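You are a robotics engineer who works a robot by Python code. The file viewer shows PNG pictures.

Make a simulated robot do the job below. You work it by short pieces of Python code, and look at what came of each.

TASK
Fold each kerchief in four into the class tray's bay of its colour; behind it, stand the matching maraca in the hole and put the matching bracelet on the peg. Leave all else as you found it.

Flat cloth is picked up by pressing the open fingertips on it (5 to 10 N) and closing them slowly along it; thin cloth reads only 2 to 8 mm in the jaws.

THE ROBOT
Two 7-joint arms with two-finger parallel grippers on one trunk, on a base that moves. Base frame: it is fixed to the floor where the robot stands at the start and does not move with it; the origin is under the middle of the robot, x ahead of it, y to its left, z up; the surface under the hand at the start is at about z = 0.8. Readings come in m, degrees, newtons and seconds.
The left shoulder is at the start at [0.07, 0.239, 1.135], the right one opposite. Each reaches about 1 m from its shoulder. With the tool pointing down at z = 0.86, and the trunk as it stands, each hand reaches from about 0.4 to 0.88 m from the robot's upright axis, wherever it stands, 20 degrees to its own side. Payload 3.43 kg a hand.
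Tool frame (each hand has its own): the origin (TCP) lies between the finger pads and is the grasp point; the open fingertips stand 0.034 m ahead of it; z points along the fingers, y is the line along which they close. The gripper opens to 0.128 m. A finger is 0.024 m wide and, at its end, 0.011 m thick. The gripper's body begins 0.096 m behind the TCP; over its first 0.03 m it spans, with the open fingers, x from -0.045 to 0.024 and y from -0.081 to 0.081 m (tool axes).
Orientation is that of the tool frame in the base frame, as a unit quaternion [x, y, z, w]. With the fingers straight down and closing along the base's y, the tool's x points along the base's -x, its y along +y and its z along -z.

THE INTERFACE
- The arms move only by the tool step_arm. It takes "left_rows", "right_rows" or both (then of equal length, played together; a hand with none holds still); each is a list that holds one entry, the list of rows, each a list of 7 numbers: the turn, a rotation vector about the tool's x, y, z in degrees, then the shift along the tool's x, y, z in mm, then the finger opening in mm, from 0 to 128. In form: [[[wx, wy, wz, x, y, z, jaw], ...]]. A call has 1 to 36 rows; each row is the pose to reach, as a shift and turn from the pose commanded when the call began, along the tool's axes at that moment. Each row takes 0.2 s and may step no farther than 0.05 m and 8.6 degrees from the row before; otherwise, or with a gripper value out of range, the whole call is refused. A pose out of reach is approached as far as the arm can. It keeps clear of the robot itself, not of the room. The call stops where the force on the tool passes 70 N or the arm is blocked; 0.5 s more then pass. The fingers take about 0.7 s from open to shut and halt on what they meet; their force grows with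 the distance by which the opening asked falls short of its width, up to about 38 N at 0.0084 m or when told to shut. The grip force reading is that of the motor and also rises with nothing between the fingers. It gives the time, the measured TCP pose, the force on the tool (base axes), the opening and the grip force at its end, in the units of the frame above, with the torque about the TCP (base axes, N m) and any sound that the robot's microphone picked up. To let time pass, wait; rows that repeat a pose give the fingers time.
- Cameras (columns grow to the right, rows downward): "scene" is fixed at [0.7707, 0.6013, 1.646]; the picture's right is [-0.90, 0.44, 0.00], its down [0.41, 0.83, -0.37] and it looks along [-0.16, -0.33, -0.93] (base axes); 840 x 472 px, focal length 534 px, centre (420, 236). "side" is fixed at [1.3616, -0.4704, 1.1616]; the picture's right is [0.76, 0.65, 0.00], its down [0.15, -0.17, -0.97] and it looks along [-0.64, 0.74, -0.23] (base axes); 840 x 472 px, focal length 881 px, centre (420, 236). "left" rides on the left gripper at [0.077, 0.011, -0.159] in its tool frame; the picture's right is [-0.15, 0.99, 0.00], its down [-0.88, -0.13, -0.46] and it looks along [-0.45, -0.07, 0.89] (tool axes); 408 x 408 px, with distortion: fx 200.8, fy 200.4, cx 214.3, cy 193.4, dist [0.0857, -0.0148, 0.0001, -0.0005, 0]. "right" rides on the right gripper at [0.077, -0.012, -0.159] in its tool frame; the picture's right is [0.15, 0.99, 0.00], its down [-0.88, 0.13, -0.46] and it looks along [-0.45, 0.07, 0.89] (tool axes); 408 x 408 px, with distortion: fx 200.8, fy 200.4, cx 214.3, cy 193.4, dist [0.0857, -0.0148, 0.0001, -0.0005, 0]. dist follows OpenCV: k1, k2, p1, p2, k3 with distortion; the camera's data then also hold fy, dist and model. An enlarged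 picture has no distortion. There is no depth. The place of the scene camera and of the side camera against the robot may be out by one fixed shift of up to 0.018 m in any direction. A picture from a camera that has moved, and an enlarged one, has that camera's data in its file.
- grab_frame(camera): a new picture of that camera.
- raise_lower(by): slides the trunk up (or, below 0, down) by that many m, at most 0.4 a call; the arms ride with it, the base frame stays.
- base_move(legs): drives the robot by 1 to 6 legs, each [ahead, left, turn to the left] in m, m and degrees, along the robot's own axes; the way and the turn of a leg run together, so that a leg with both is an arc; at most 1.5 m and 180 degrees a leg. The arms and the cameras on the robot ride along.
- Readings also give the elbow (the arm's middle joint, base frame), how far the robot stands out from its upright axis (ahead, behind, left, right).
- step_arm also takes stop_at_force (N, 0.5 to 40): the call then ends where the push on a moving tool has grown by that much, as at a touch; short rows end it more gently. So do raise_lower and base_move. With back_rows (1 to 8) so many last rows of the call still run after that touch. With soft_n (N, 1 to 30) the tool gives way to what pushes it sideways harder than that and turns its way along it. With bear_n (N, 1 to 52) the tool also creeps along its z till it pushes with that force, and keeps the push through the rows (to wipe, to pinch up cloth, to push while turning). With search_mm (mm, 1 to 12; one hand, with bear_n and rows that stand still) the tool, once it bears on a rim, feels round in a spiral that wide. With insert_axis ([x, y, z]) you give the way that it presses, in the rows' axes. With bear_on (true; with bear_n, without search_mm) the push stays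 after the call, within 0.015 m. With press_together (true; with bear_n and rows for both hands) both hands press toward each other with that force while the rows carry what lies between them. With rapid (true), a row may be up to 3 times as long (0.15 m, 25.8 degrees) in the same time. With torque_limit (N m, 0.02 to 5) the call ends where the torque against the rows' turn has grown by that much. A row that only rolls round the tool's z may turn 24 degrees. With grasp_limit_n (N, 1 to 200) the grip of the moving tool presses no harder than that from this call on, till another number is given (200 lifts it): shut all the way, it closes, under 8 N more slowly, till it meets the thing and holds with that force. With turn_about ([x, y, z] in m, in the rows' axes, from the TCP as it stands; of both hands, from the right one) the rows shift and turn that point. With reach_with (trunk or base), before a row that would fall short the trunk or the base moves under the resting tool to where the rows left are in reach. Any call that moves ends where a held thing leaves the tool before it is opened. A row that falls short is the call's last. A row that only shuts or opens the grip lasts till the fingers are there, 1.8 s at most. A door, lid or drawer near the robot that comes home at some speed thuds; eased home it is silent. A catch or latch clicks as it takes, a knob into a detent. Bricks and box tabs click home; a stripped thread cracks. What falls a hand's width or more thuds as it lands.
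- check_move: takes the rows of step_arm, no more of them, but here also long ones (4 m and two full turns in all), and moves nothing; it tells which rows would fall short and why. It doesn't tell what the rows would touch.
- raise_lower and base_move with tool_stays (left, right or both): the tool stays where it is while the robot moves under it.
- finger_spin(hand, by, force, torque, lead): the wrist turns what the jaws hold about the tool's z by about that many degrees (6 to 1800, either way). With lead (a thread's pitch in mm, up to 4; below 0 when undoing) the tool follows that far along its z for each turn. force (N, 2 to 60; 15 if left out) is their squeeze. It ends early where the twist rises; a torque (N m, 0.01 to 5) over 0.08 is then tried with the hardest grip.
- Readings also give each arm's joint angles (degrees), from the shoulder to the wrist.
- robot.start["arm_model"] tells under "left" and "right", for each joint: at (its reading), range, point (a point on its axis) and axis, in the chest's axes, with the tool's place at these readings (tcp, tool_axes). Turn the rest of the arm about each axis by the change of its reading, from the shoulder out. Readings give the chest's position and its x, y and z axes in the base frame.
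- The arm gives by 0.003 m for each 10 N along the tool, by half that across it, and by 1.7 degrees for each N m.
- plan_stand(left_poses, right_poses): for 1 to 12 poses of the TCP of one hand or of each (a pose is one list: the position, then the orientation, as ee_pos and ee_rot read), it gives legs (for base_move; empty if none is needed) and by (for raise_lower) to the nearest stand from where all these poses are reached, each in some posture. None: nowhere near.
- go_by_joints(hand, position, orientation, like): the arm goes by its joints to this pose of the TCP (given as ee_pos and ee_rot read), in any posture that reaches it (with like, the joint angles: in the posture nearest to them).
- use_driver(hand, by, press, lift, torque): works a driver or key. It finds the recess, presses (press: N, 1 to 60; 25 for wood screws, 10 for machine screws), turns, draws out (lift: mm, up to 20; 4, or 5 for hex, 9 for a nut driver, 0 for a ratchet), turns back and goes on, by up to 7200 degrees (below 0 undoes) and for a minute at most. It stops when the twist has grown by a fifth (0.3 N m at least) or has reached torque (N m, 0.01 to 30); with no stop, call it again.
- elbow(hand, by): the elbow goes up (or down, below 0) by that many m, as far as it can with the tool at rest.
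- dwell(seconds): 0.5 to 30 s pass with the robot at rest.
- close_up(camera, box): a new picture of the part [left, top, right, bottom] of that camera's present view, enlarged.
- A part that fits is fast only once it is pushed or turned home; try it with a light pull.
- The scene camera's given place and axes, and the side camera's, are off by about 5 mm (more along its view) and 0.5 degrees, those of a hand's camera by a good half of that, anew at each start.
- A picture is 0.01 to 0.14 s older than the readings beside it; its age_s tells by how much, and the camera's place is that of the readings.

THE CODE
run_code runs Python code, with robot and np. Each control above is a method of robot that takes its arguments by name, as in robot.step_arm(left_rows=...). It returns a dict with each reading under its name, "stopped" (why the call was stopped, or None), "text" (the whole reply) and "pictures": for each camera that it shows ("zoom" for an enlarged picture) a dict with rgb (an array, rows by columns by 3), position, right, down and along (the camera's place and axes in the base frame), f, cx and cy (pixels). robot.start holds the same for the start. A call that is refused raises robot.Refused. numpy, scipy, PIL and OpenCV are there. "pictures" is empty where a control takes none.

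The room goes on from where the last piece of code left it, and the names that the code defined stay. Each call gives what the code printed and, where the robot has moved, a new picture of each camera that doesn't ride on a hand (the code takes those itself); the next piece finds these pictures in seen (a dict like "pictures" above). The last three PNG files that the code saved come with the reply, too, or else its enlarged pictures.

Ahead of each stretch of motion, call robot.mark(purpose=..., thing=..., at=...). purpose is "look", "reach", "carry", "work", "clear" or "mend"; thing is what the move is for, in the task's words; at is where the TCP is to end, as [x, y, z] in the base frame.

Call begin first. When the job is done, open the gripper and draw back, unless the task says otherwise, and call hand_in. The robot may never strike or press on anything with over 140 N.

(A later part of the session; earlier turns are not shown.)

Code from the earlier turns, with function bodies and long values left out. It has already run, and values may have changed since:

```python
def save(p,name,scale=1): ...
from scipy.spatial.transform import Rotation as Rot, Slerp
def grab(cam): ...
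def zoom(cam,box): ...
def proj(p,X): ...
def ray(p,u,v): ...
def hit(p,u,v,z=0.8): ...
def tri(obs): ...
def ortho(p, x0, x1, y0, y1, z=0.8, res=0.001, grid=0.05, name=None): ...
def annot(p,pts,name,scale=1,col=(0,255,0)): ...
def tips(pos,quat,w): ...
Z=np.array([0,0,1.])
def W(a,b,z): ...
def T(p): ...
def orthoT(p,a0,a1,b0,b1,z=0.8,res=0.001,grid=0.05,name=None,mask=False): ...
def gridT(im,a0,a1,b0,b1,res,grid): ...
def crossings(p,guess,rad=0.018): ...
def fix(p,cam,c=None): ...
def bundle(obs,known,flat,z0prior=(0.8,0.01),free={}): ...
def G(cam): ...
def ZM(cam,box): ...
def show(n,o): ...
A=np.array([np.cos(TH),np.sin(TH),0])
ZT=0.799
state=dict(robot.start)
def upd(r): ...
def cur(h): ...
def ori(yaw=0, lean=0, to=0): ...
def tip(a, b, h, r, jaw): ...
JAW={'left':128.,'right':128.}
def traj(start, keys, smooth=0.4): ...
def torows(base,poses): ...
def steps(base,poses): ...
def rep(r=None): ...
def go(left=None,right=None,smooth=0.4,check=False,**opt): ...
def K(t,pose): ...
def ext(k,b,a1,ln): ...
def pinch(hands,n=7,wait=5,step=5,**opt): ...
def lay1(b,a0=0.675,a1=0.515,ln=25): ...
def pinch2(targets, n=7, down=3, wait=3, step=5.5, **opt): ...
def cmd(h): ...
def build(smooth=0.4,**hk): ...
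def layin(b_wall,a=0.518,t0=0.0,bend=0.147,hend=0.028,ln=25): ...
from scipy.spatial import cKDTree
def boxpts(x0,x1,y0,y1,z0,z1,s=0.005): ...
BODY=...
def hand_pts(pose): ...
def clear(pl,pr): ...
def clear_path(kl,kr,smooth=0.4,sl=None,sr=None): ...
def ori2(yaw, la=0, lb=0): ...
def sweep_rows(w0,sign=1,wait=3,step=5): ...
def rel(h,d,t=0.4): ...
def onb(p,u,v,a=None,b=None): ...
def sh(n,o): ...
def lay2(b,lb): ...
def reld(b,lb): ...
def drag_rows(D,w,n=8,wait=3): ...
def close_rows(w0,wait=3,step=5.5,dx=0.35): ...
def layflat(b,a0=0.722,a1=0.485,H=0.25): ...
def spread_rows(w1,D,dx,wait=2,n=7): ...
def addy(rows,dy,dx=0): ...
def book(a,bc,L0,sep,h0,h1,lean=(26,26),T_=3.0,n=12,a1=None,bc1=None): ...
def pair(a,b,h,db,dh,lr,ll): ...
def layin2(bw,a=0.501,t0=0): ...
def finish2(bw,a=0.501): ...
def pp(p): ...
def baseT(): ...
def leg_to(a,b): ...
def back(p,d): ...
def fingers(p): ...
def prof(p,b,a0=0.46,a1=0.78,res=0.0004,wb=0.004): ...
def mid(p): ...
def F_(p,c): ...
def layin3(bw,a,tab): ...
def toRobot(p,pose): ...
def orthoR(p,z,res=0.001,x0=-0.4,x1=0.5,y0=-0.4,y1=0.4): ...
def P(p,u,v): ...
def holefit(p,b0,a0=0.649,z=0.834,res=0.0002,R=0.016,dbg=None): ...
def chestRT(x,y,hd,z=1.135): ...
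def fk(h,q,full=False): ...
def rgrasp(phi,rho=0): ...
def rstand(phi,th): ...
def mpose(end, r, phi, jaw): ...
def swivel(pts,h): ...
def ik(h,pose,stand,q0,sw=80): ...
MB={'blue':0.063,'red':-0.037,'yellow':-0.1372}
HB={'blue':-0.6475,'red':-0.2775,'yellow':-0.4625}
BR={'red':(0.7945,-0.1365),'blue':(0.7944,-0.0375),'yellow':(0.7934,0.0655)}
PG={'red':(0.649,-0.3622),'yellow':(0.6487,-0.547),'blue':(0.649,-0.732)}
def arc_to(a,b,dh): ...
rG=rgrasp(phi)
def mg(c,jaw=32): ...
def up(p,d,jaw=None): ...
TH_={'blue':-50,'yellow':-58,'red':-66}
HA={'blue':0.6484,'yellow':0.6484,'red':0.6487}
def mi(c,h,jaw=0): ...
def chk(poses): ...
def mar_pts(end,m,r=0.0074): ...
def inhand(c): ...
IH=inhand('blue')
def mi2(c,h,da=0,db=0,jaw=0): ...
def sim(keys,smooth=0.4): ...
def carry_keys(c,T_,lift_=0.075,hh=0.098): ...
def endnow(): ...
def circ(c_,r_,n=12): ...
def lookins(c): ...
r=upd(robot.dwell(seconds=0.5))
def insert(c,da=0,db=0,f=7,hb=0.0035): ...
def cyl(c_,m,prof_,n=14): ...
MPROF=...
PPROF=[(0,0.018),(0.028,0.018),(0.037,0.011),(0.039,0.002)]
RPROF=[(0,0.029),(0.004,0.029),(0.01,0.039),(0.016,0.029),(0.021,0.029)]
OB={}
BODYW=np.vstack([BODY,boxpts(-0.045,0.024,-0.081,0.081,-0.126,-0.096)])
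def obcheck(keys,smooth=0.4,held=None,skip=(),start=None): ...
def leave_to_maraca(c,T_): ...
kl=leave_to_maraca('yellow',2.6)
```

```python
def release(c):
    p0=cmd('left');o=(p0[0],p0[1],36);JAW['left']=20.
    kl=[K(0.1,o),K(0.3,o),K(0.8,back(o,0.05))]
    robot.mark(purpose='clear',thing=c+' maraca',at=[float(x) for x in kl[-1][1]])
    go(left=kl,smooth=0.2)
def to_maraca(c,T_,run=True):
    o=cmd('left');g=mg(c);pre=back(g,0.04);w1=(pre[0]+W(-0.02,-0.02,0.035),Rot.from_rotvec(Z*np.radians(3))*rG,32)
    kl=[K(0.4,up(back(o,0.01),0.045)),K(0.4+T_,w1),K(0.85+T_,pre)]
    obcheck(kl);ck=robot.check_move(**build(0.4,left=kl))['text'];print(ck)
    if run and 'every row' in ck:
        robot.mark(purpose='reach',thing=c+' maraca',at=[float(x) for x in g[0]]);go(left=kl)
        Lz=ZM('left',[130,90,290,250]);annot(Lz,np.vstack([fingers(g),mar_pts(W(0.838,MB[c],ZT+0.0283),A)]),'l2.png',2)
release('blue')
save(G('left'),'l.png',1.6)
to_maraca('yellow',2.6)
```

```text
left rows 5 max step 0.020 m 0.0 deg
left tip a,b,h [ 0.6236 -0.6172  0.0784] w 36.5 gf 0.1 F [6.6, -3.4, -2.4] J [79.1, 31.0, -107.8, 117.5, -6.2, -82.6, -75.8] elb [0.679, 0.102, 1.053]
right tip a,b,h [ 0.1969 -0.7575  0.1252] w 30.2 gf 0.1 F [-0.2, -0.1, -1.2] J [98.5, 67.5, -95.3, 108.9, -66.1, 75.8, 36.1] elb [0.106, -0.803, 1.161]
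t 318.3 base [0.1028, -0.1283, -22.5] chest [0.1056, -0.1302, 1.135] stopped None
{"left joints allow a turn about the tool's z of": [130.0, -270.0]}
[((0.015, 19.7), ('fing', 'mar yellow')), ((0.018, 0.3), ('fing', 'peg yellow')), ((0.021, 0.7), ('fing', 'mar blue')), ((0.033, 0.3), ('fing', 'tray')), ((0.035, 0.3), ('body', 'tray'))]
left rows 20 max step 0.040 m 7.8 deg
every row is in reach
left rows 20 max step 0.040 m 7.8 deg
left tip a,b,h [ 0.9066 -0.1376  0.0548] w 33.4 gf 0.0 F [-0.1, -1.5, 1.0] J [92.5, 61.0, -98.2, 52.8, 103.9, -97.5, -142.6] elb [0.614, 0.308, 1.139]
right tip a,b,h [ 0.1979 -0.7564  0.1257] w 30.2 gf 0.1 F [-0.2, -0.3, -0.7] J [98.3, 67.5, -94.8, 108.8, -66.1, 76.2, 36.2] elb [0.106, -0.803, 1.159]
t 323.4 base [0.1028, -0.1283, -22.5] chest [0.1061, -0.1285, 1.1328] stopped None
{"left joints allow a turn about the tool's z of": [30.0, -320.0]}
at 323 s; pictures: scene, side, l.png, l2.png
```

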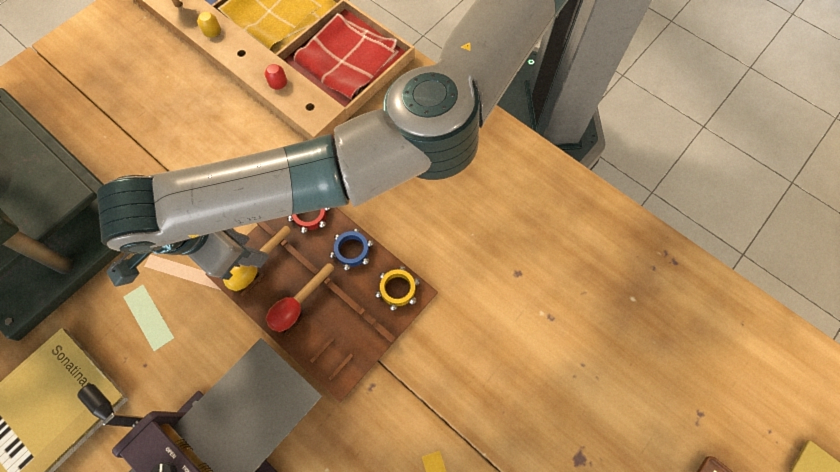

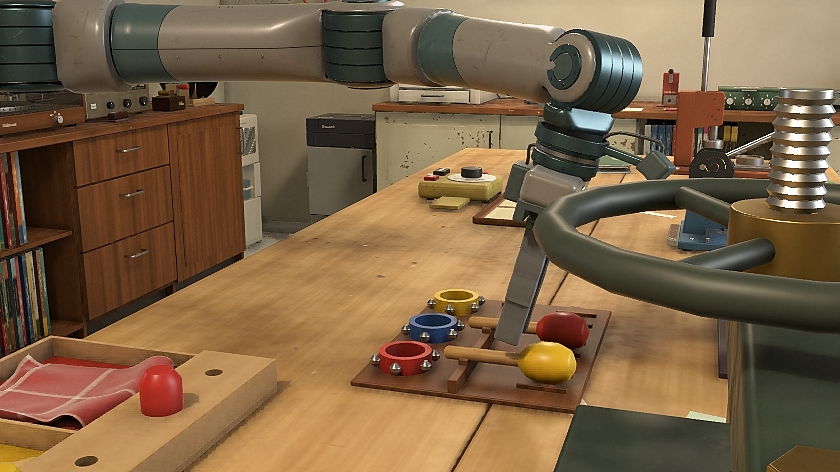

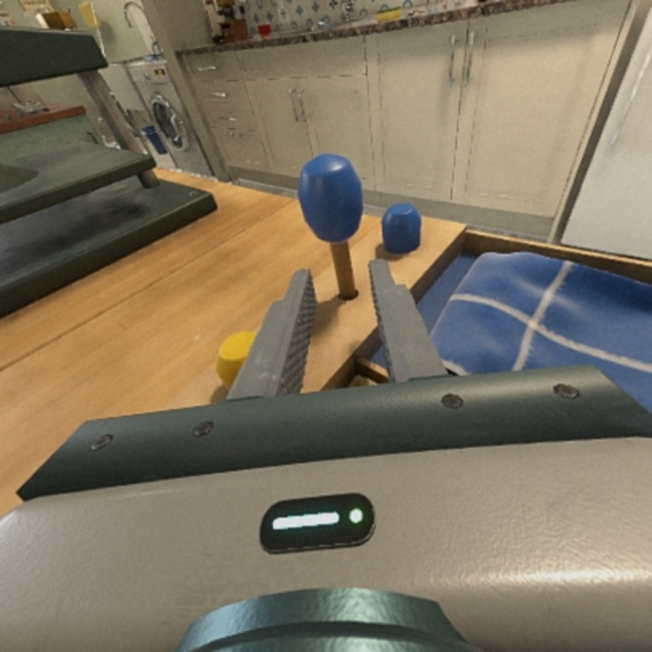

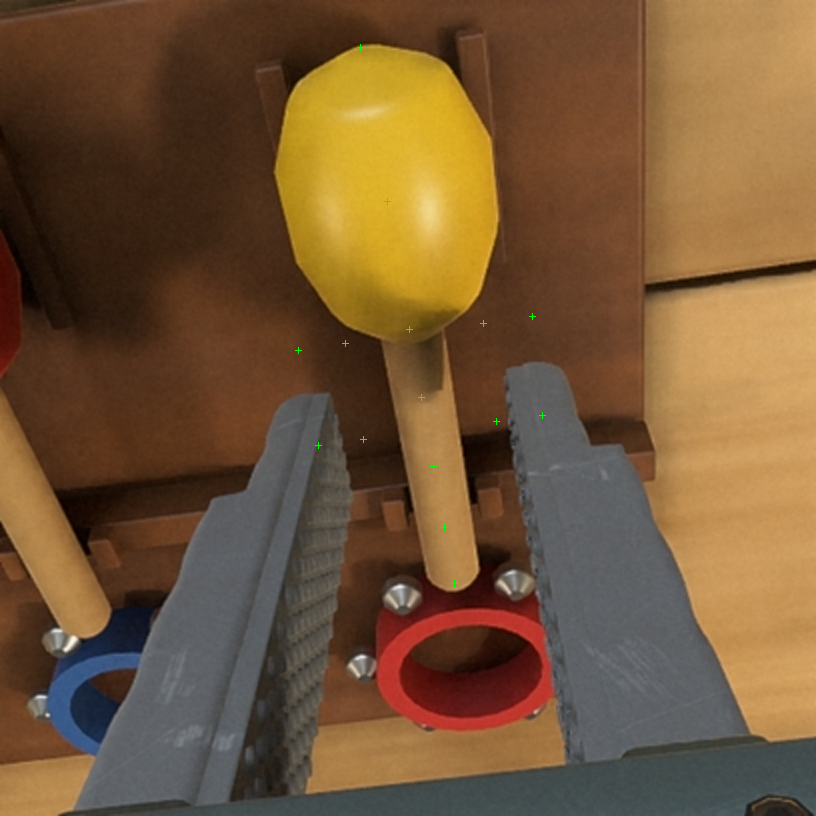

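```python
def grip_maraca(c):
    global IH
    g=mg(c);robot.mark(purpose='reach',thing=c+' maraca',at=[float(x) for x in g[0]])
    go(left=[K(0.7,g),K(0.9,(g[0],g[1],26)),K(1.3,(g[0],g[1],0))],smooth=0.2)
    IH=inhand(c);print(IH)
    Lz=ZM('left',[130,90,290,250]);annot(Lz,mar_pts(W(0.838,MB[c],ZT+0.0283),A),'l.png',2)
    u,v=proj(G('side'),W(0.905,MB[c],0.83))[0]
    zd=ZM('side',[int(u-80),int(v-45),int(u+80),int(v+45)]);annot(zd,mar_pts(W(0.838,MB[c],ZT+0.0283),A),'zd.png',1.4)
grip_maraca('yellow')
kl=carry_keys('yellow',2.5,0.07,0.095)
obcheck(kl,held=cyl(IH[0],IH[1],MPROF),skip=('mar yellow',))
print(robot.check_move(**build(0.4,left=kl))['text']);sim(kl)
```

```text
left rows 8 max step 0.011 m 0.1 deg
left tip a,b,h [ 0.8949 -0.1375  0.0189] w 12.5 gf 35.9 F [-0.7, -1.0, 1.5] J [89.9, 61.8, -100.3, 56.1, 105.1, -93.2, -141.2] elb [0.61, 0.313, 1.128]
right tip a,b,h [ 0.1979 -0.7564  0.1257] w 30.2 gf 0.1 F [0.0, 0.1, -1.2] J [98.2, 67.5, -94.8, 108.8, -66.2, 76.0, 36.2] elb [0.106, -0.803, 1.16]
t 325.9 base [0.1028, -0.1283, -22.5] chest [0.1061, -0.1285, 1.1342] stopped None
{'left_mean force': [-0.27, -1.19, 1.44], 'right_mean force': [-0.12, 0.16, -0.93], "left joints allow a turn about the tool's z of": [30.0, -320.0]}
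(array([-0.05746939, -0.00014131,  0.0396393 ]), array([ 0.9650772 , -0.00404336, -0.26193442]))
[((0.006, 20.7), ('held', 'tray')), ((0.01, 0.3), ('held', 'ring red')), ((0.03, 13.7), ('held', 'peg red')), ((0.037, 21.0), ('body', 'peg red'))]
left rows 21 max step 0.032 m 8.3 deg
every row is in reach
1 [  91.   61. -101.   54.  106.  -94. -142.] e0.0 sw80 elb [0.68 0.04 0.33] wr [ 0.97 -0.14  0.29] end [ 0.838 -0.137  0.036] body low 0.145
3 [  98.   61. -106.   55.  108.  -97. -142.] e0.0 sw80 elb [0.68 0.04 0.36] wr [ 0.97 -0.14  0.33] end [ 0.839 -0.138  0.079] body low 0.188
5 [ 108.   66. -114.   73.  107.  -87. -135.] e0.0 sw80 elb [0.67 0.08 0.38] wr [ 0.91 -0.15  0.36] end [ 0.818 -0.164  0.093] body low 0.213
7 [ 117.   71. -122.   95.   98.  -72. -127.] e0.0 sw80 elb [0.65 0.12 0.39] wr [ 0.82 -0.17  0.36] end [ 0.785 -0.208  0.086] body low 0.212
9 [ 121.   73. -125.  112.   82.  -61. -116.] e0.0 sw80 elb [0.65 0.14 0.4 ] wr [ 0.73 -0.18  0.35] end [ 0.754 -0.256  0.081] body low 0.203
11 [ 116.   73. -122.  125.   59.  -56. -103.] e0.0 sw80 elb [0.65 0.14 0.38] wr [ 0.65 -0.2   0.33] end [ 0.726 -0.307  0.079] body low 0.191
13 [ 103.   71. -113.  134.   33.  -57.  -91.] e0.0 sw80 elb [0.66 0.12 0.36] wr [ 0.59 -0.21  0.29] end [ 0.699 -0.36   0.082] body low 0.173
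15 [  90.   66. -107.  138.    8.  -62.  -85.] e0.0 sw80 elb [0.68 0.08 0.32] wr [ 0.54 -0.22  0.25] end [ 0.671 -0.415  0.089] body low 0.154
17 [  81.   61. -105.  138.   -8.  -65.  -84.] e0.0 sw80 elb [0.68 0.05 0.29] wr [ 0.52 -0.24  0.21] end [ 0.652 -0.453  0.082] body low 0.131
19 [  76.   59. -104.  136.  -13.  -65.  -83.] e0.0 sw80 elb [0.68 0.03 0.27] wr [ 0.52 -0.25  0.18] end [ 0.649 -0.46   0.052] body low 0.100
21 [  74.   59. -104.  135.  -14.  -65.  -83.] e0.0 sw80 elb [0.68 0.03 0.26] wr [ 0.51 -0.25  0.17] end [ 0.648 -0.463  0.042] body low 0.091
at 326 s; pictures: scene, side, l.png, zd.png
```

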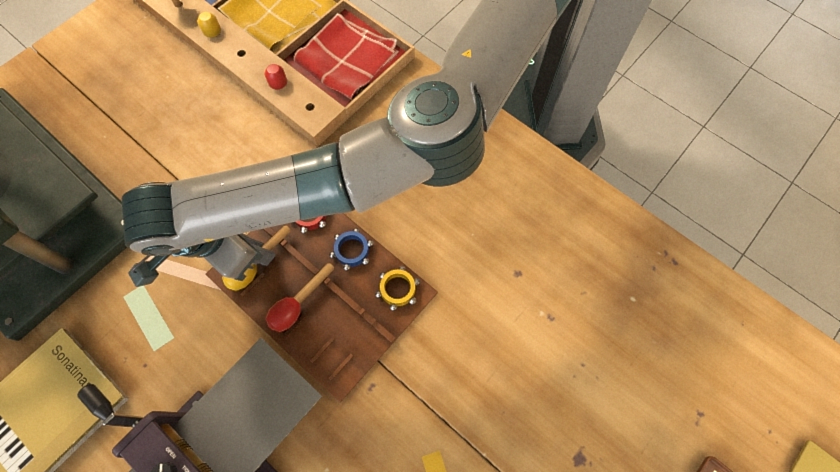

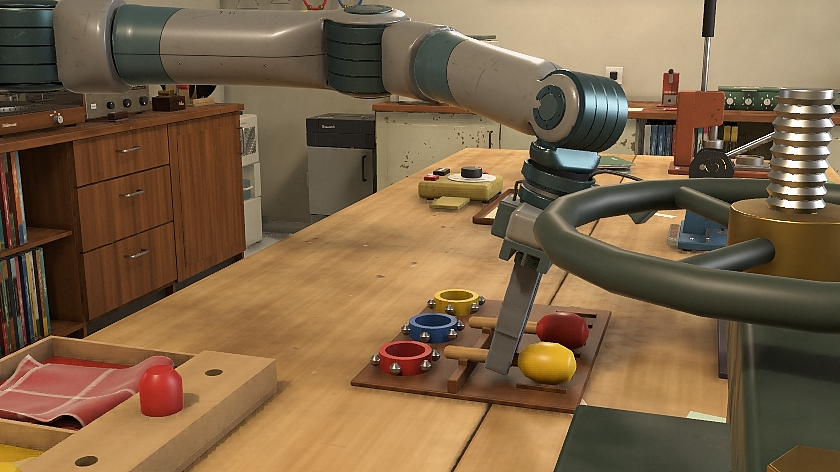

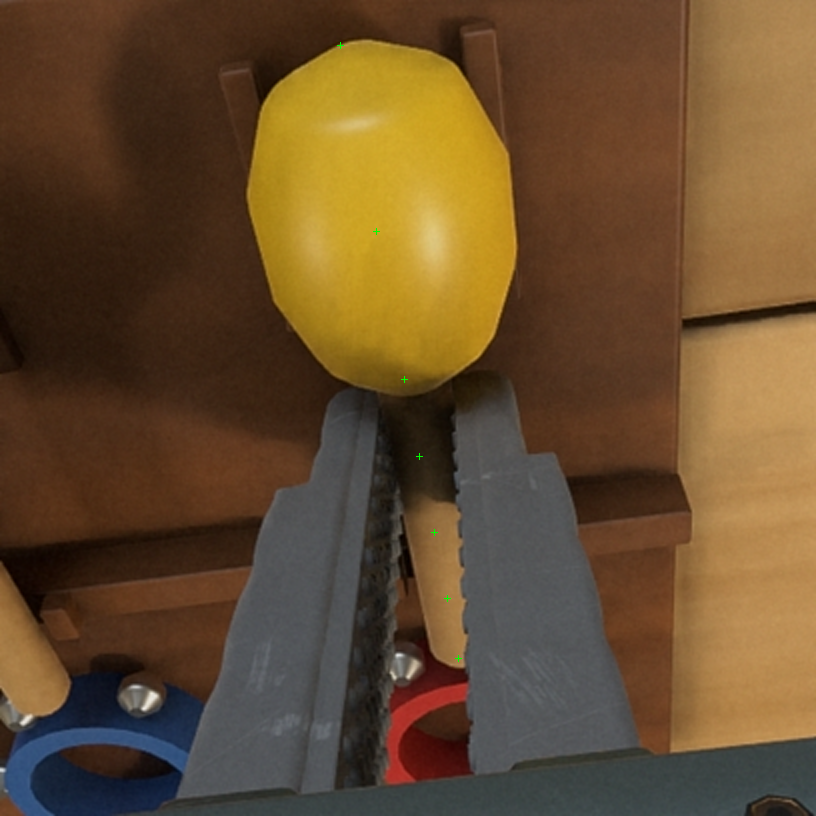

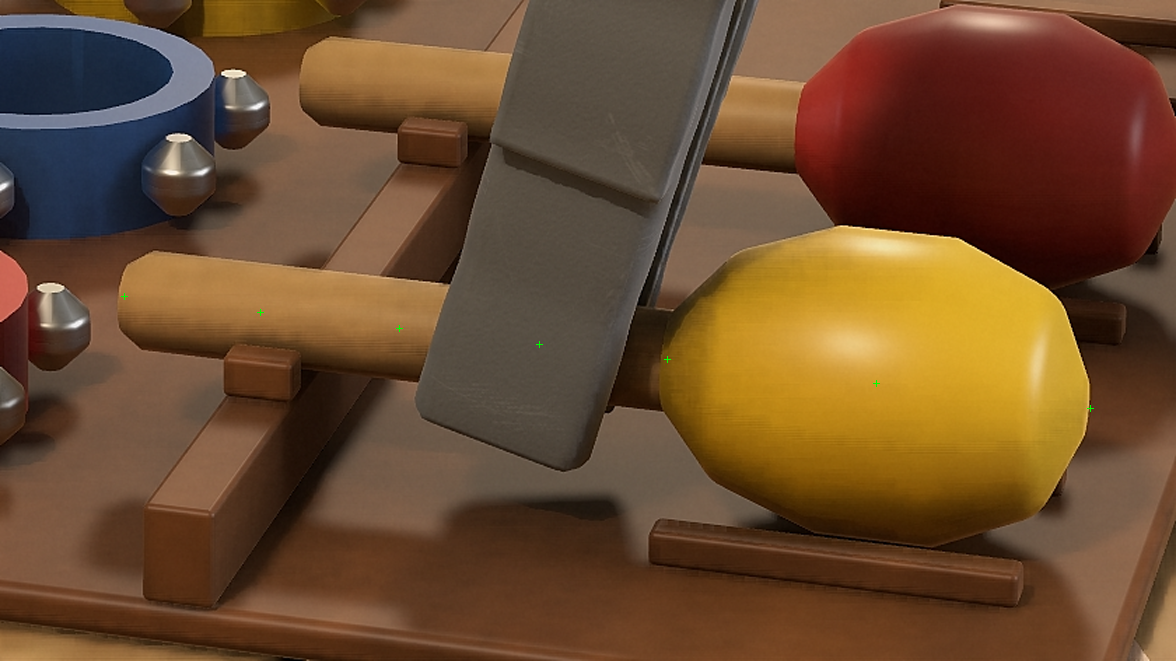

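```python
def centre(IH):
    e=IH[0].copy();m=IH[1].copy();e[1]=0;m[1]=0;return e,m/np.linalg.norm(m)
IH=centre(IH);TH_['yellow']=-62
kl=carry_keys('yellow',2.6,0.07,0.095)
i1=mi2('yellow',0.006,jaw=36)
obcheck([K(1,mi2('yellow',0.006,jaw=13)),K(1.2,i1),K(1.8,back(i1,0.05))],0.2,skip=('mar yellow',),start=mi2('yellow',0.042,jaw=13))
ck=robot.check_move(**build(0.4,left=kl+[K(5,mi2('yellow',0.005)),K(5.6,back(i1,0.05))]))['text'];print(ck)
if 'every row' in ck:
    robot.mark(purpose='carry',thing='yellow maraca',at=[float(x) for x in mi2('yellow',0.005)[0]])
    go(left=kl);V=lookins('yellow')
```

```text
[((0.005, 7.0), ('fing', 'peg red')), ((0.015, 6.0), ('fing', 'tray')), ((0.018, 6.0), ('body', 'tray')), ((0.019, 6.0), ('body', 'peg red'))]
left rows 30 max step 0.030 m 8.1 deg
every row is in reach
left rows 21 max step 0.030 m 8.1 deg
left tip a,b,h [ 0.6526 -0.4715  0.0995] w 12.5 gf 36.1 F [5.7, -3.8, -1.9] J [69.2, 61.2, -97.4, 133.8, -14.8, -57.6, -86.1] elb [0.598, 0.316, 1.048]
right tip a,b,h [ 0.1974 -0.757   0.1255] w 30.2 gf 0.1 F [-0.4, -0.1, -0.9] J [98.2, 67.4, -94.9, 108.8, -66.2, 76.0, 36.1] elb [0.106, -0.803, 1.16]
t 330.6 base [0.1028, -0.1283, -22.5] chest [0.1055, -0.1291, 1.1347] stopped None
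{"left joints allow a turn about the tool's z of": [110.0, -360.0]}
end [ 0.6482 -0.4632  0.0425] axis [-0.0017  0.0045  1.    ]
at 331 s; pictures: scene, side, left.png, scene.png, side.png
```

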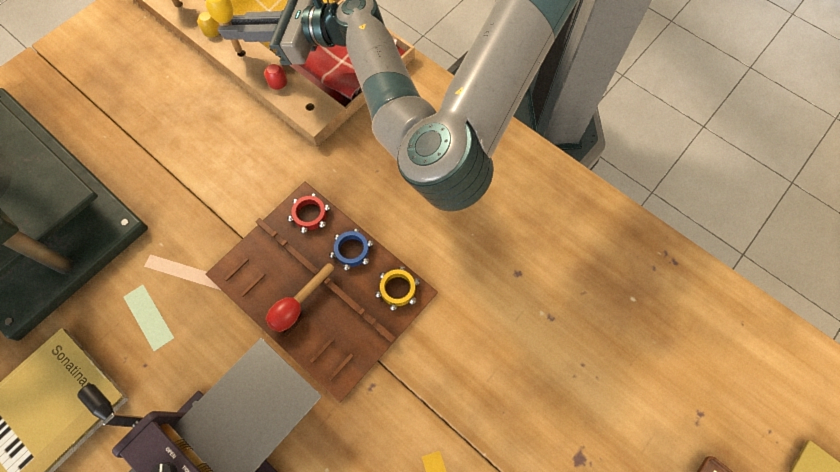

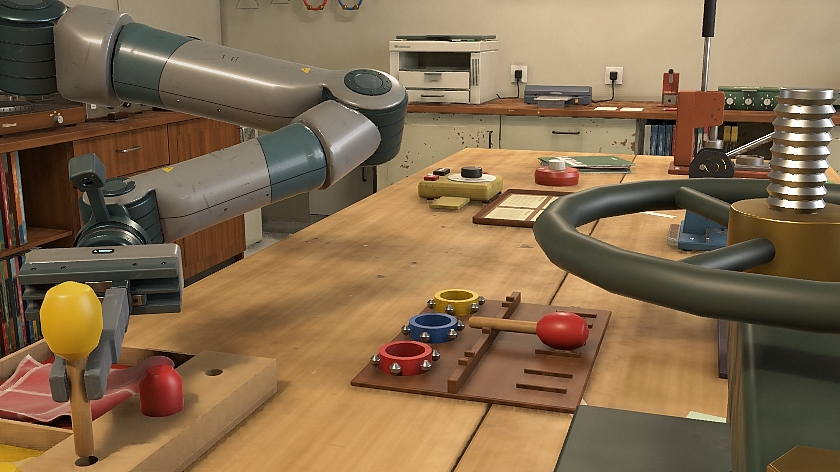

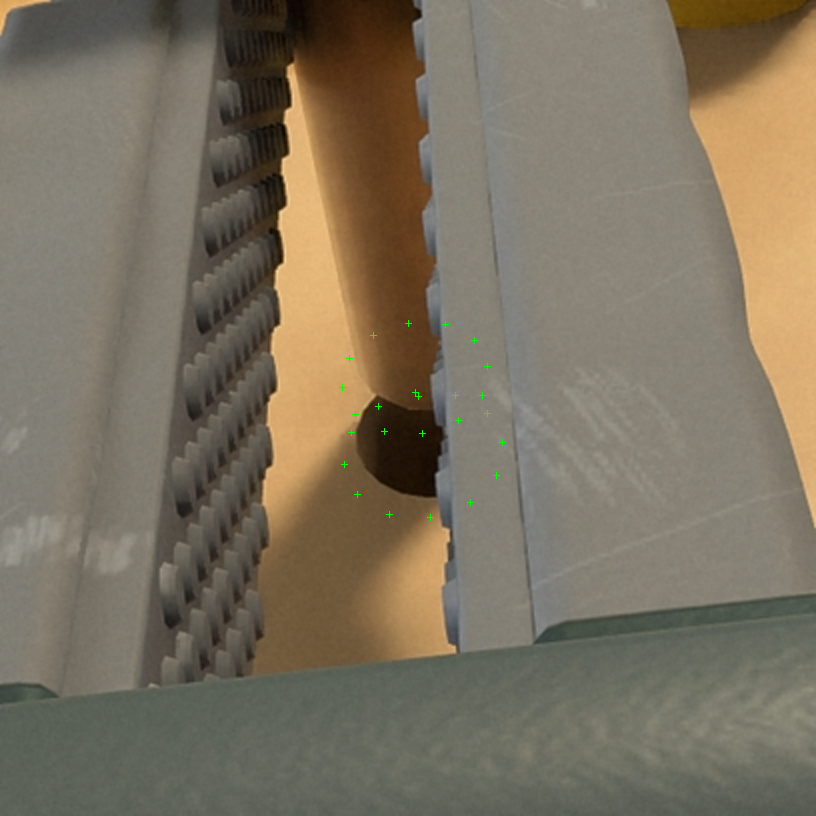

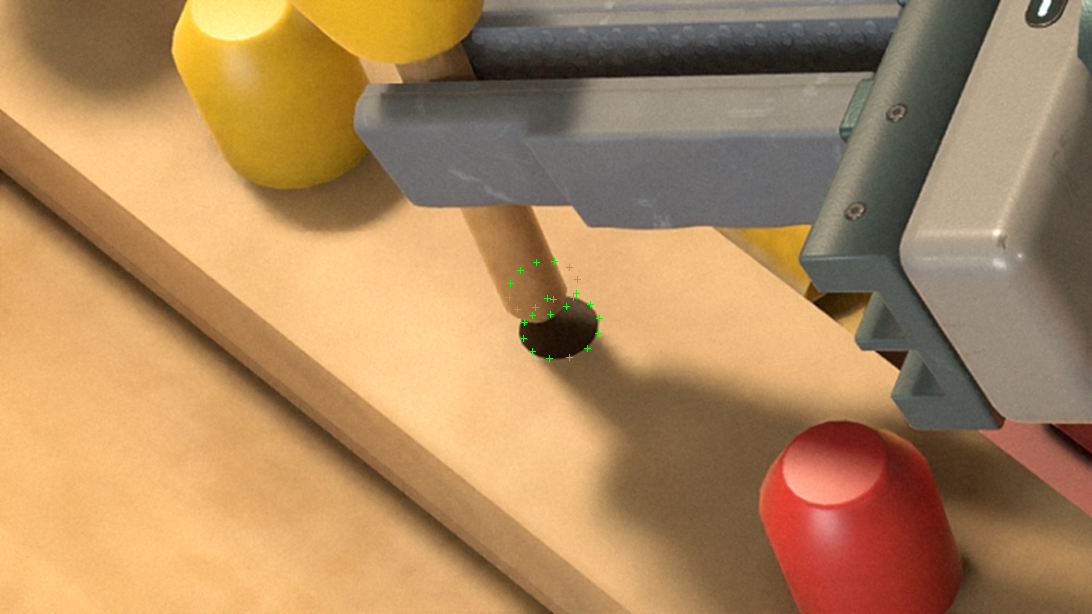

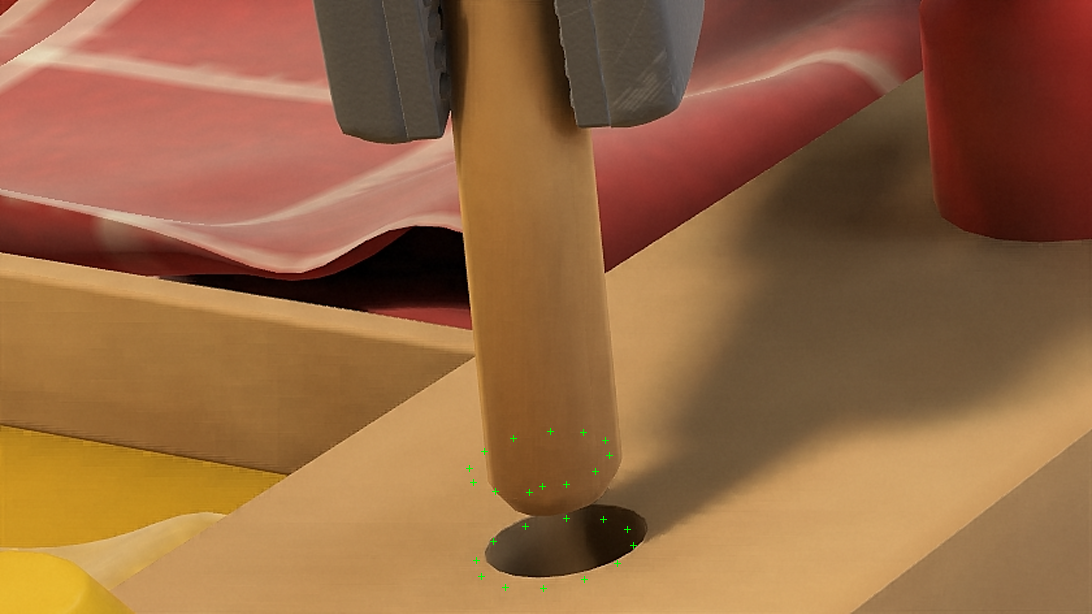

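```python
insert('yellow',da=0.0003,db=0.0001,f=6)
zd=ZM('side',[0,260,300,472]);save(zd,'zd.png',1.3)
```

```text
left rows 9 max step 0.005 m 0.0 deg
left tip a,b,h [ 0.6528 -0.4711  0.0658] w 12.5 gf 36.0 F [6.4, -4.3, -1.7] J [64.8, 60.3, -97.5, 130.9, -20.1, -56.4, -83.8] elb [0.594, 0.313, 1.028]
right tip a,b,h [ 0.1976 -0.757   0.1252] w 30.2 gf 0.1 F [-0.1, -0.2, -0.7] J [98.1, 67.4, -94.9, 108.7, -66.2, 76.0, 36.1] elb [0.107, -0.803, 1.16]
t 333.2 base [0.1028, -0.1283, -22.5] chest [0.1053, -0.1291, 1.1346] stopped stopped in row 9 (left hand): the force on the tool changed by as much as was asked; the commanded pose now lies on the row's line, as far along as the tool got
{"left joints allow a turn about the tool's z of": [120.0, -360.0], 'stopped in row 9 (left hand)': "the force on the tool changed by as much as was asked; the commanded pose now lies on the row's line, as far along as the tool got"}
end [ 0.6483 -0.4628  0.0088] axis [6.0e-04 2.9e-03 1.0e+00] dF [ 0.4 -0.7  0.2]
at 333 s; pictures: scene, side, zd.png
```

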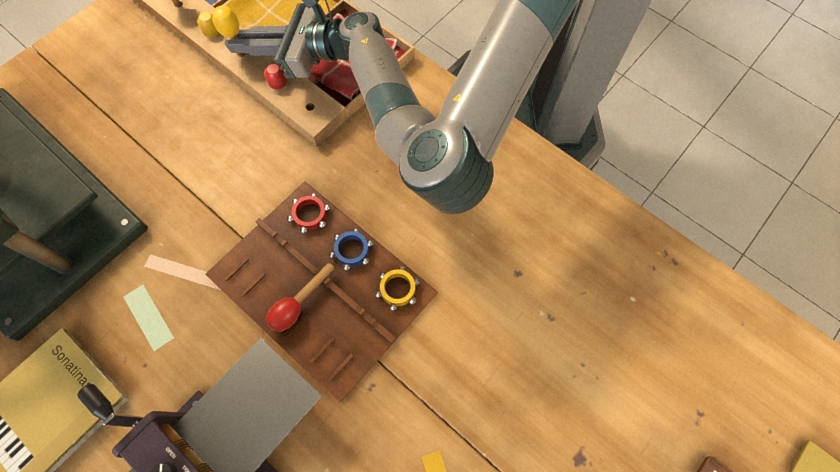

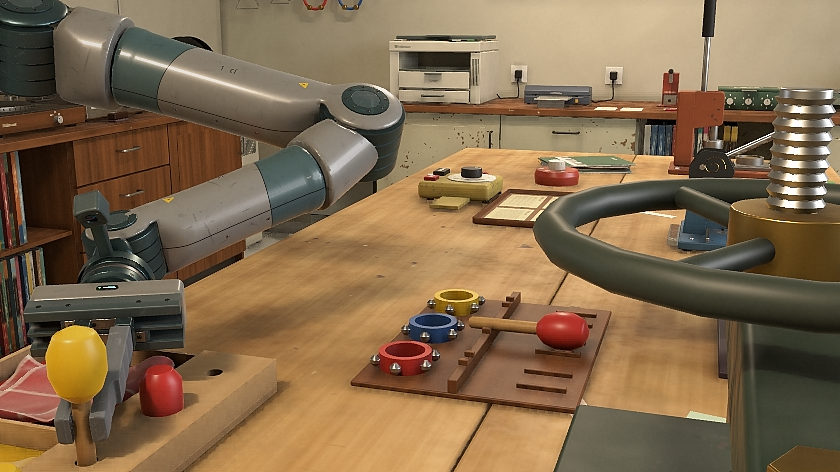

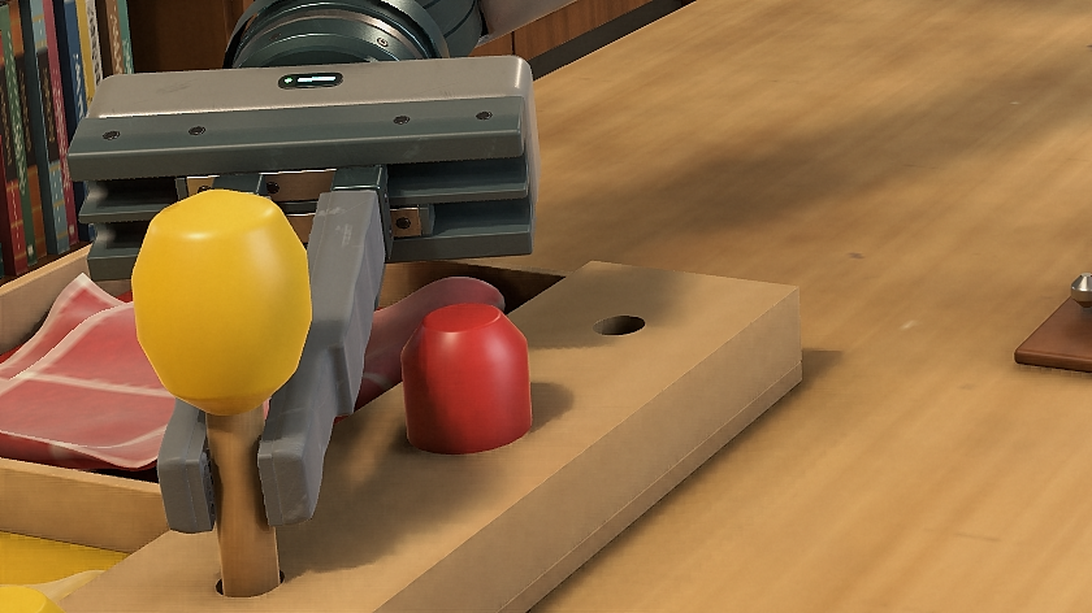

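```python
OB['mar yellow']=cyl(W(HA['yellow'],HB['yellow'],ZT+0.006),Z,MPROF)
def release(c,jw=27):
    p0=cmd('left');o=(p0[0],p0[1],jw);JAW['left']=20.
    kl=[K(0.1,o),K(0.3,o),K(0.8,back(o,0.05))]
    robot.mark(purpose='clear',thing=c+' maraca',at=[float(x) for x in kl[-1][1]])
    go(left=kl,smooth=0.2)
release('yellow')
save(G('left'),'l.png',1.6)
to_maraca('red',2.65)
```

```text
left rows 5 max step 0.020 m 0.0 deg
left tip a,b,h [ 0.6305 -0.4274  0.0776] w 25.4 gf 0.2 F [5.9, -4.4, -3.0] J [62.6, 65.4, -97.6, 138.4, -22.4, -58.8, -84.5] elb [0.571, 0.345, 1.036]
right tip a,b,h [ 0.1975 -0.7568  0.1255] w 30.2 gf 0.1 F [0.2, -0.5, -0.9] J [98.2, 67.4, -94.9, 108.7, -66.2, 76.0, 36.1] elb [0.106, -0.803, 1.16]
t 335.9 base [0.1028, -0.1283, -22.5] chest [0.1052, -0.129, 1.1347] stopped None
{"left joints allow a turn about the tool's z of": [110.0, -360.0]}
[((0.01, 0.3), ('fing', 'peg red')), ((0.015, 20.0), ('fing', 'mar red')), ((0.02, 1.7), ('fing', 'mar yellow')), ((0.032, 0.3), ('fing', 'tray')), ((0.034, 0.3), ('body', 'tray'))]
left rows 20 max step 0.033 m 8.1 deg
every row is in reach
left rows 20 max step 0.033 m 8.1 deg
left tip a,b,h [ 0.9054 -0.036   0.0586] w 31.5 gf 0.1 F [-0.5, -1.2, 1.1] J [90.7, 70.5, -93.5, 56.0, 99.5, -100.3, -148.1] elb [0.57, 0.363, 1.133]
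right tip a,b,h [ 0.1981 -0.7563  0.1258] w 30.2 gf 0.1 F [0.2, -0.2, -0.9] J [99.0, 67.4, -95.6, 108.8, -65.9, 75.9, 36.1] elb [0.106, -0.803, 1.16]
t 340.7 base [0.1028, -0.1283, -22.5] chest [0.1059, -0.1281, 1.1327] stopped None
{"left joints allow a turn about the tool's z of": [20.0, -320.0]}
at 341 s; pictures: scene, side, l.png, l2.png
```

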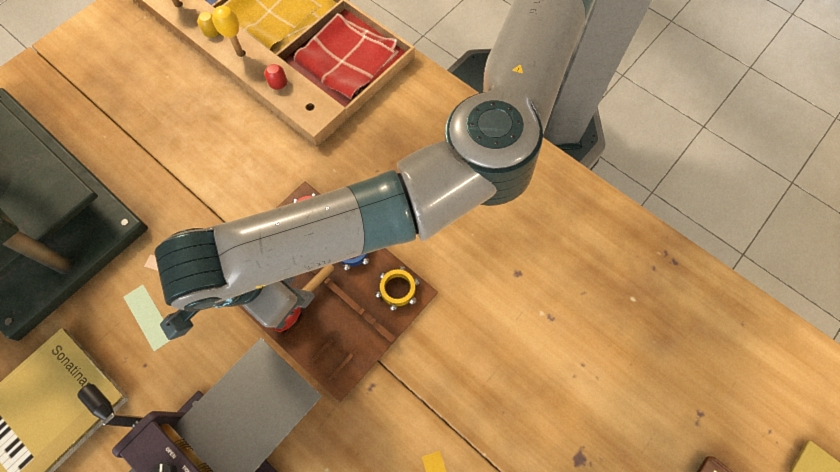

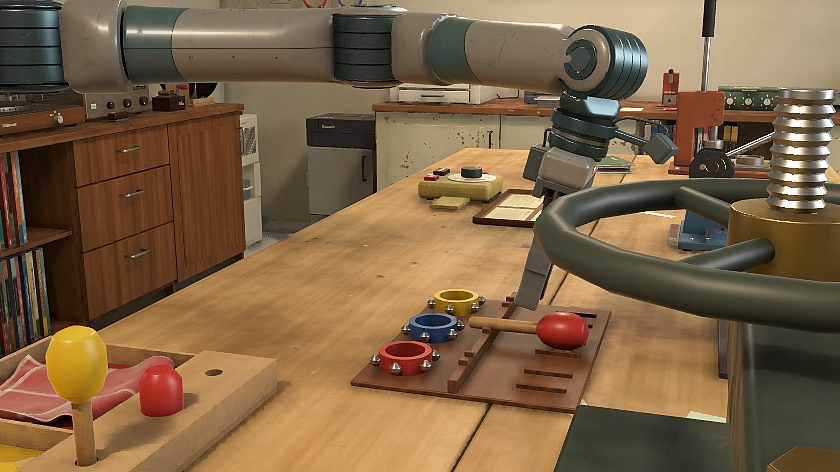

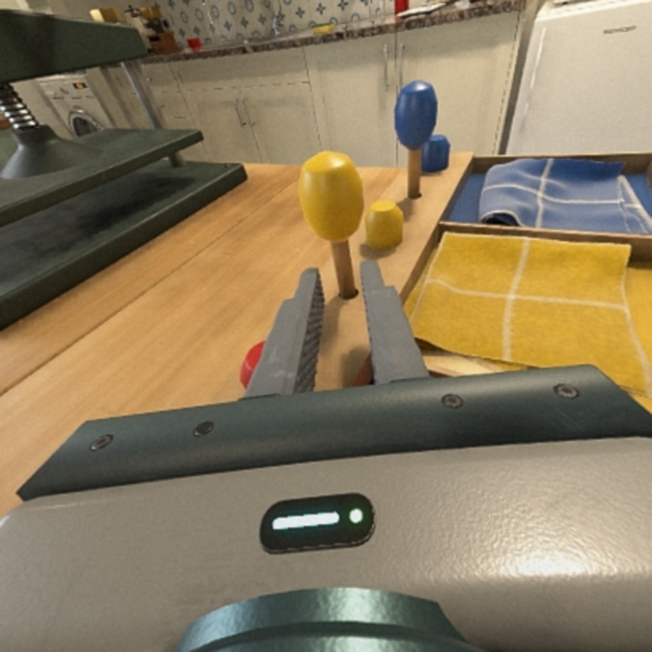

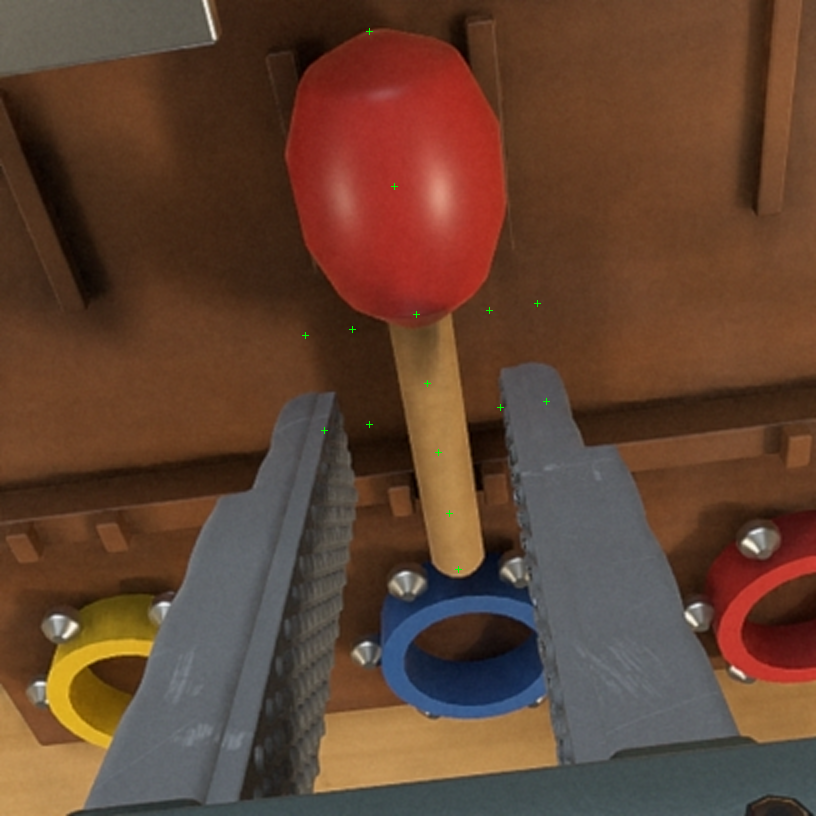

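```python
grip_maraca('red');IH=centre(IH)
for th,T_ in((-68,2.7),(-76,2.85)):
    TH_['red']=th;print('theta',th)
    kl=carry_keys('red',T_,0.065,0.085)
    i1=mi2('red',0.006,jaw=27)
    full=kl+[K(5,mi2('red',0.005)),K(5.6,back(i1,0.05))]
    obcheck(kl,held=cyl(IH[0],IH[1],MPROF),skip=('mar red',))
    print(robot.check_move(**build(0.4,left=full))['text']);sim(full)
```

```text
left rows 8 max step 0.012 m 0.1 deg
left tip a,b,h [ 0.8945 -0.0373  0.0193] w 12.5 gf 36.0 F [-0.1, 0.0, 2.3] J [86.0, 71.4, -93.2, 59.0, 100.5, -95.9, -147.2] elb [0.564, 0.368, 1.119]
right tip a,b,h [ 0.198  -0.7563  0.1258] w 30.2 gf 0.0 F [0.0, -0.2, -0.7] J [99.0, 67.4, -95.6, 108.7, -65.9, 75.9, 36.1] elb [0.106, -0.803, 1.16]
t 343.3 base [0.1028, -0.1283, -22.5] chest [0.1057, -0.1282, 1.1327] stopped None
{'left_mean force': [0.25, -0.75, 2.13], 'right_mean force': [-0.06, -0.08, -0.61], "left joints allow a turn about the tool's z of": [20.0, -320.0]}
(array([-5.69806914e-02, -7.70247493e-05,  3.96575808e-02]), array([ 0.96608751, -0.00393222, -0.25818492]))
theta -68
[((0.006, 21.7), ('held', 'tray')), ((0.01, 0.3), ('held', 'ring blue')), ((0.018, 3.0), ('held', 'plate'))]
left rows 30 max step 0.025 m 8.0 deg
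every row is in reach
1 [  92.   71. -103.   58.  104.  -95. -149.] e0.0 sw80 elb [0.66 0.11 0.33] wr [ 0.96 -0.04  0.29] end [ 0.838 -0.037  0.035] body low 0.145
3 [ 101.   71. -110.   58.  106.  -97. -148.] e0.0 sw80 elb [0.66 0.11 0.36] wr [ 0.96 -0.04  0.33] end [ 0.839 -0.037  0.075] body low 0.185
5 [ 119.   76. -126.   74.  107.  -88. -145.] e0.0 sw80 elb [0.64 0.16 0.38] wr [ 0.91 -0.04  0.35] end [ 0.819 -0.053  0.088] body low 0.207
7 [ 144.   84. -146.   95.  100.  -77. -141.] e0.0 sw85 elb [0.61 0.21 0.37] wr [ 0.83 -0.04  0.36] end [ 0.789 -0.081  0.081] body low 0.205
9 [ 103.   93. -100.  111.   89.  -70. -139.] e0.0 sw92 elb [0.58 0.25 0.33] wr [ 0.76 -0.04  0.35] end [ 0.761 -0.112  0.075] body low 0.195
11 [  46.  100.  -53.  124.   81.  -46. -136.] e0.0 sw80 elb [0.55 0.27 0.38] wr [ 0.69 -0.03  0.33] end [ 0.735 -0.146  0.072] body low 0.183
13 [  66.  102.  -77.  133.   60.  -34. -129.] e0.0 sw80 elb [0.53 0.29 0.36] wr [ 0.63 -0.03  0.29] end [ 0.709 -0.182  0.073] body low 0.169
15 [  86.  102. -103.  140.   32.  -27. -118.] e0.0 sw80 elb [0.52 0.3  0.33] wr [ 0.59 -0.03  0.26] end [ 0.684 -0.22   0.076] body low 0.151
17 [ 108.  103. -130.  142.    0.  -22. -104.] e0.0 sw80 elb [0.52 0.3  0.29] wr [ 0.56 -0.03  0.22] end [ 0.658 -0.258  0.081] body low 0.134
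19 [ 118.  101. -146.  141.  -18.  -23.  -92.] e0.0 sw78 elb [0.53 0.29 0.28] wr [ 0.56 -0.04  0.19] end [ 0.651 -0.272  0.062] body low 0.109
21 [ 110.   96. -146.  140.  -37.  -27.  -74.] e0.0 sw69 elb [0.56 0.27 0.3 ] wr [ 0.55 -0.04  0.17] end [ 0.649 -0.277  0.039] body low 0.087
23 [ 107.   93. -146.  139.  -44.  -30.  -68.] e0.0 sw66 elb [0.57 0.26 0.3 ] wr [ 0.55 -0.04  0.15] end [ 0.649 -0.277  0.025] body low 0.073
25 [ 103.   91. -146.  137.  -50.  -32.  -63.] e0.0 sw62 elb [0.58 0.25 0.31] wr [ 0.55 -0.04  0.14] end [ 0.649 -0.277  0.012] body low 0.059
27 [ 103.   95. -146.  138.  -51.  -30.  -63.] e0.0 sw63 elb [0.56 0.27 0.3 ] wr [ 0.55 -0.03  0.14] end [ 0.643 -0.263  0.01 ] body low 0.057
29 [ 107.  104. -146.  140.  -47.  -22.  -71.] e0.0 sw68 elb [0.51 0.3  0.28] wr [ 0.54 -0.    0.14] end [ 0.632 -0.237  0.018] body low 0.065
theta -76
[((0.006, 22.0), ('held', 'tray')), ((0.01, 0.3), ('held', 'ring blue')), ((0.018, 3.0), ('held', 'plate'))]
left rows 30 max step 0.023 m 7.9 deg
every row is in reach
1 [  92.   71. -103.   58.  104.  -95. -149.] e0.0 sw80 elb [0.66 0.11 0.33] wr [ 0.96 -0.04  0.29] end [ 0.838 -0.037  0.035] body low 0.145
3 [ 101.   70. -110.   58.  106.  -97. -148.] e0.0 sw80 elb [0.66 0.11 0.36] wr [ 0.96 -0.04  0.33] end [ 0.839 -0.037  0.075] body low 0.185
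5 [ 118.   76. -125.   73.  107.  -89. -146.] e0.0 sw80 elb [0.64 0.15 0.38] wr [ 0.92 -0.04  0.35] end [ 0.821 -0.052  0.089] body low 0.206
7 [ 143.   83. -146.   92.  102.  -77. -144.] e0.0 sw84 elb [0.61 0.21 0.37] wr [ 0.84 -0.04  0.36] end [ 0.792 -0.078  0.082] body low 0.204
9 [ 106.   92. -104.  107.   93.  -71. -144.] e0.0 sw93 elb [0.58 0.25 0.33] wr [ 0.77 -0.03  0.35] end [ 0.766 -0.106  0.077] body low 0.194
11 [  44.  100.  -51.  119.   91.  -46. -147.] e0.0 sw80 elb [0.55 0.27 0.38] wr [ 0.71 -0.02  0.33] end [ 0.741 -0.138  0.073] body low 0.182
13 [  63.  102.  -74.  128.   79.  -33. -147.] e0.0 sw80 elb [0.53 0.29 0.37] wr [ 0.67 -0.02  0.3 ] end [ 0.716 -0.172  0.073] body low 0.171
15 [  81.  103.  -95.  134.   62.  -22. -144.] e0.0 sw80 elb [0.52 0.3  0.34] wr [ 0.63 -0.01  0.27] end [ 0.692 -0.208  0.075] body low 0.155
17 [  98.  103. -117.  137.   35.  -11. -134.] e0.0 sw80 elb [0.52 0.3  0.31] wr [ 0.6  -0.02  0.23] end [ 0.666 -0.246  0.081] body low 0.139
19 [ 114.  103. -137.  137.    4.   -8. -113.] e0.0 sw80 elb [0.52 0.3  0.28] wr [ 0.59 -0.03  0.2 ] end [ 0.651 -0.269  0.072] body low 0.119
21 [ 117.  101. -146.  135.  -31.  -10.  -81.] e0.0 sw76 elb [0.54 0.28 0.28] wr [ 0.59 -0.03  0.17] end [ 0.649 -0.276  0.046] body low 0.094
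23 [ 112.   97. -146.  134.  -54.  -14.  -58.] e0.0 sw70 elb [0.55 0.27 0.29] wr [ 0.59 -0.03  0.15] end [ 0.649 -0.278  0.028] body low 0.076
25 [ 108.   94. -146.  132.  -65.  -18.  -49.] e0.0 sw66 elb [0.56 0.26 0.3 ] wr [ 0.59 -0.03  0.14] end [ 0.649 -0.278  0.013] body low 0.060
27 [ 108.   98. -146.  133.  -69.  -15.  -46.] e0.0 sw67 elb [0.55 0.28 0.29] wr [ 0.58 -0.02  0.14] end [ 0.645 -0.262  0.01 ] body low 0.057
29 [ 114.  108. -146.  134.  -64.   -4.  -54.] e0.0 sw76 elb [0.49 0.31 0.26] wr [0.58 0.01 0.14] end [ 0.638 -0.235  0.018] body low 0.065
at 343 s; pictures: scene, side, l.png, zd.png
```

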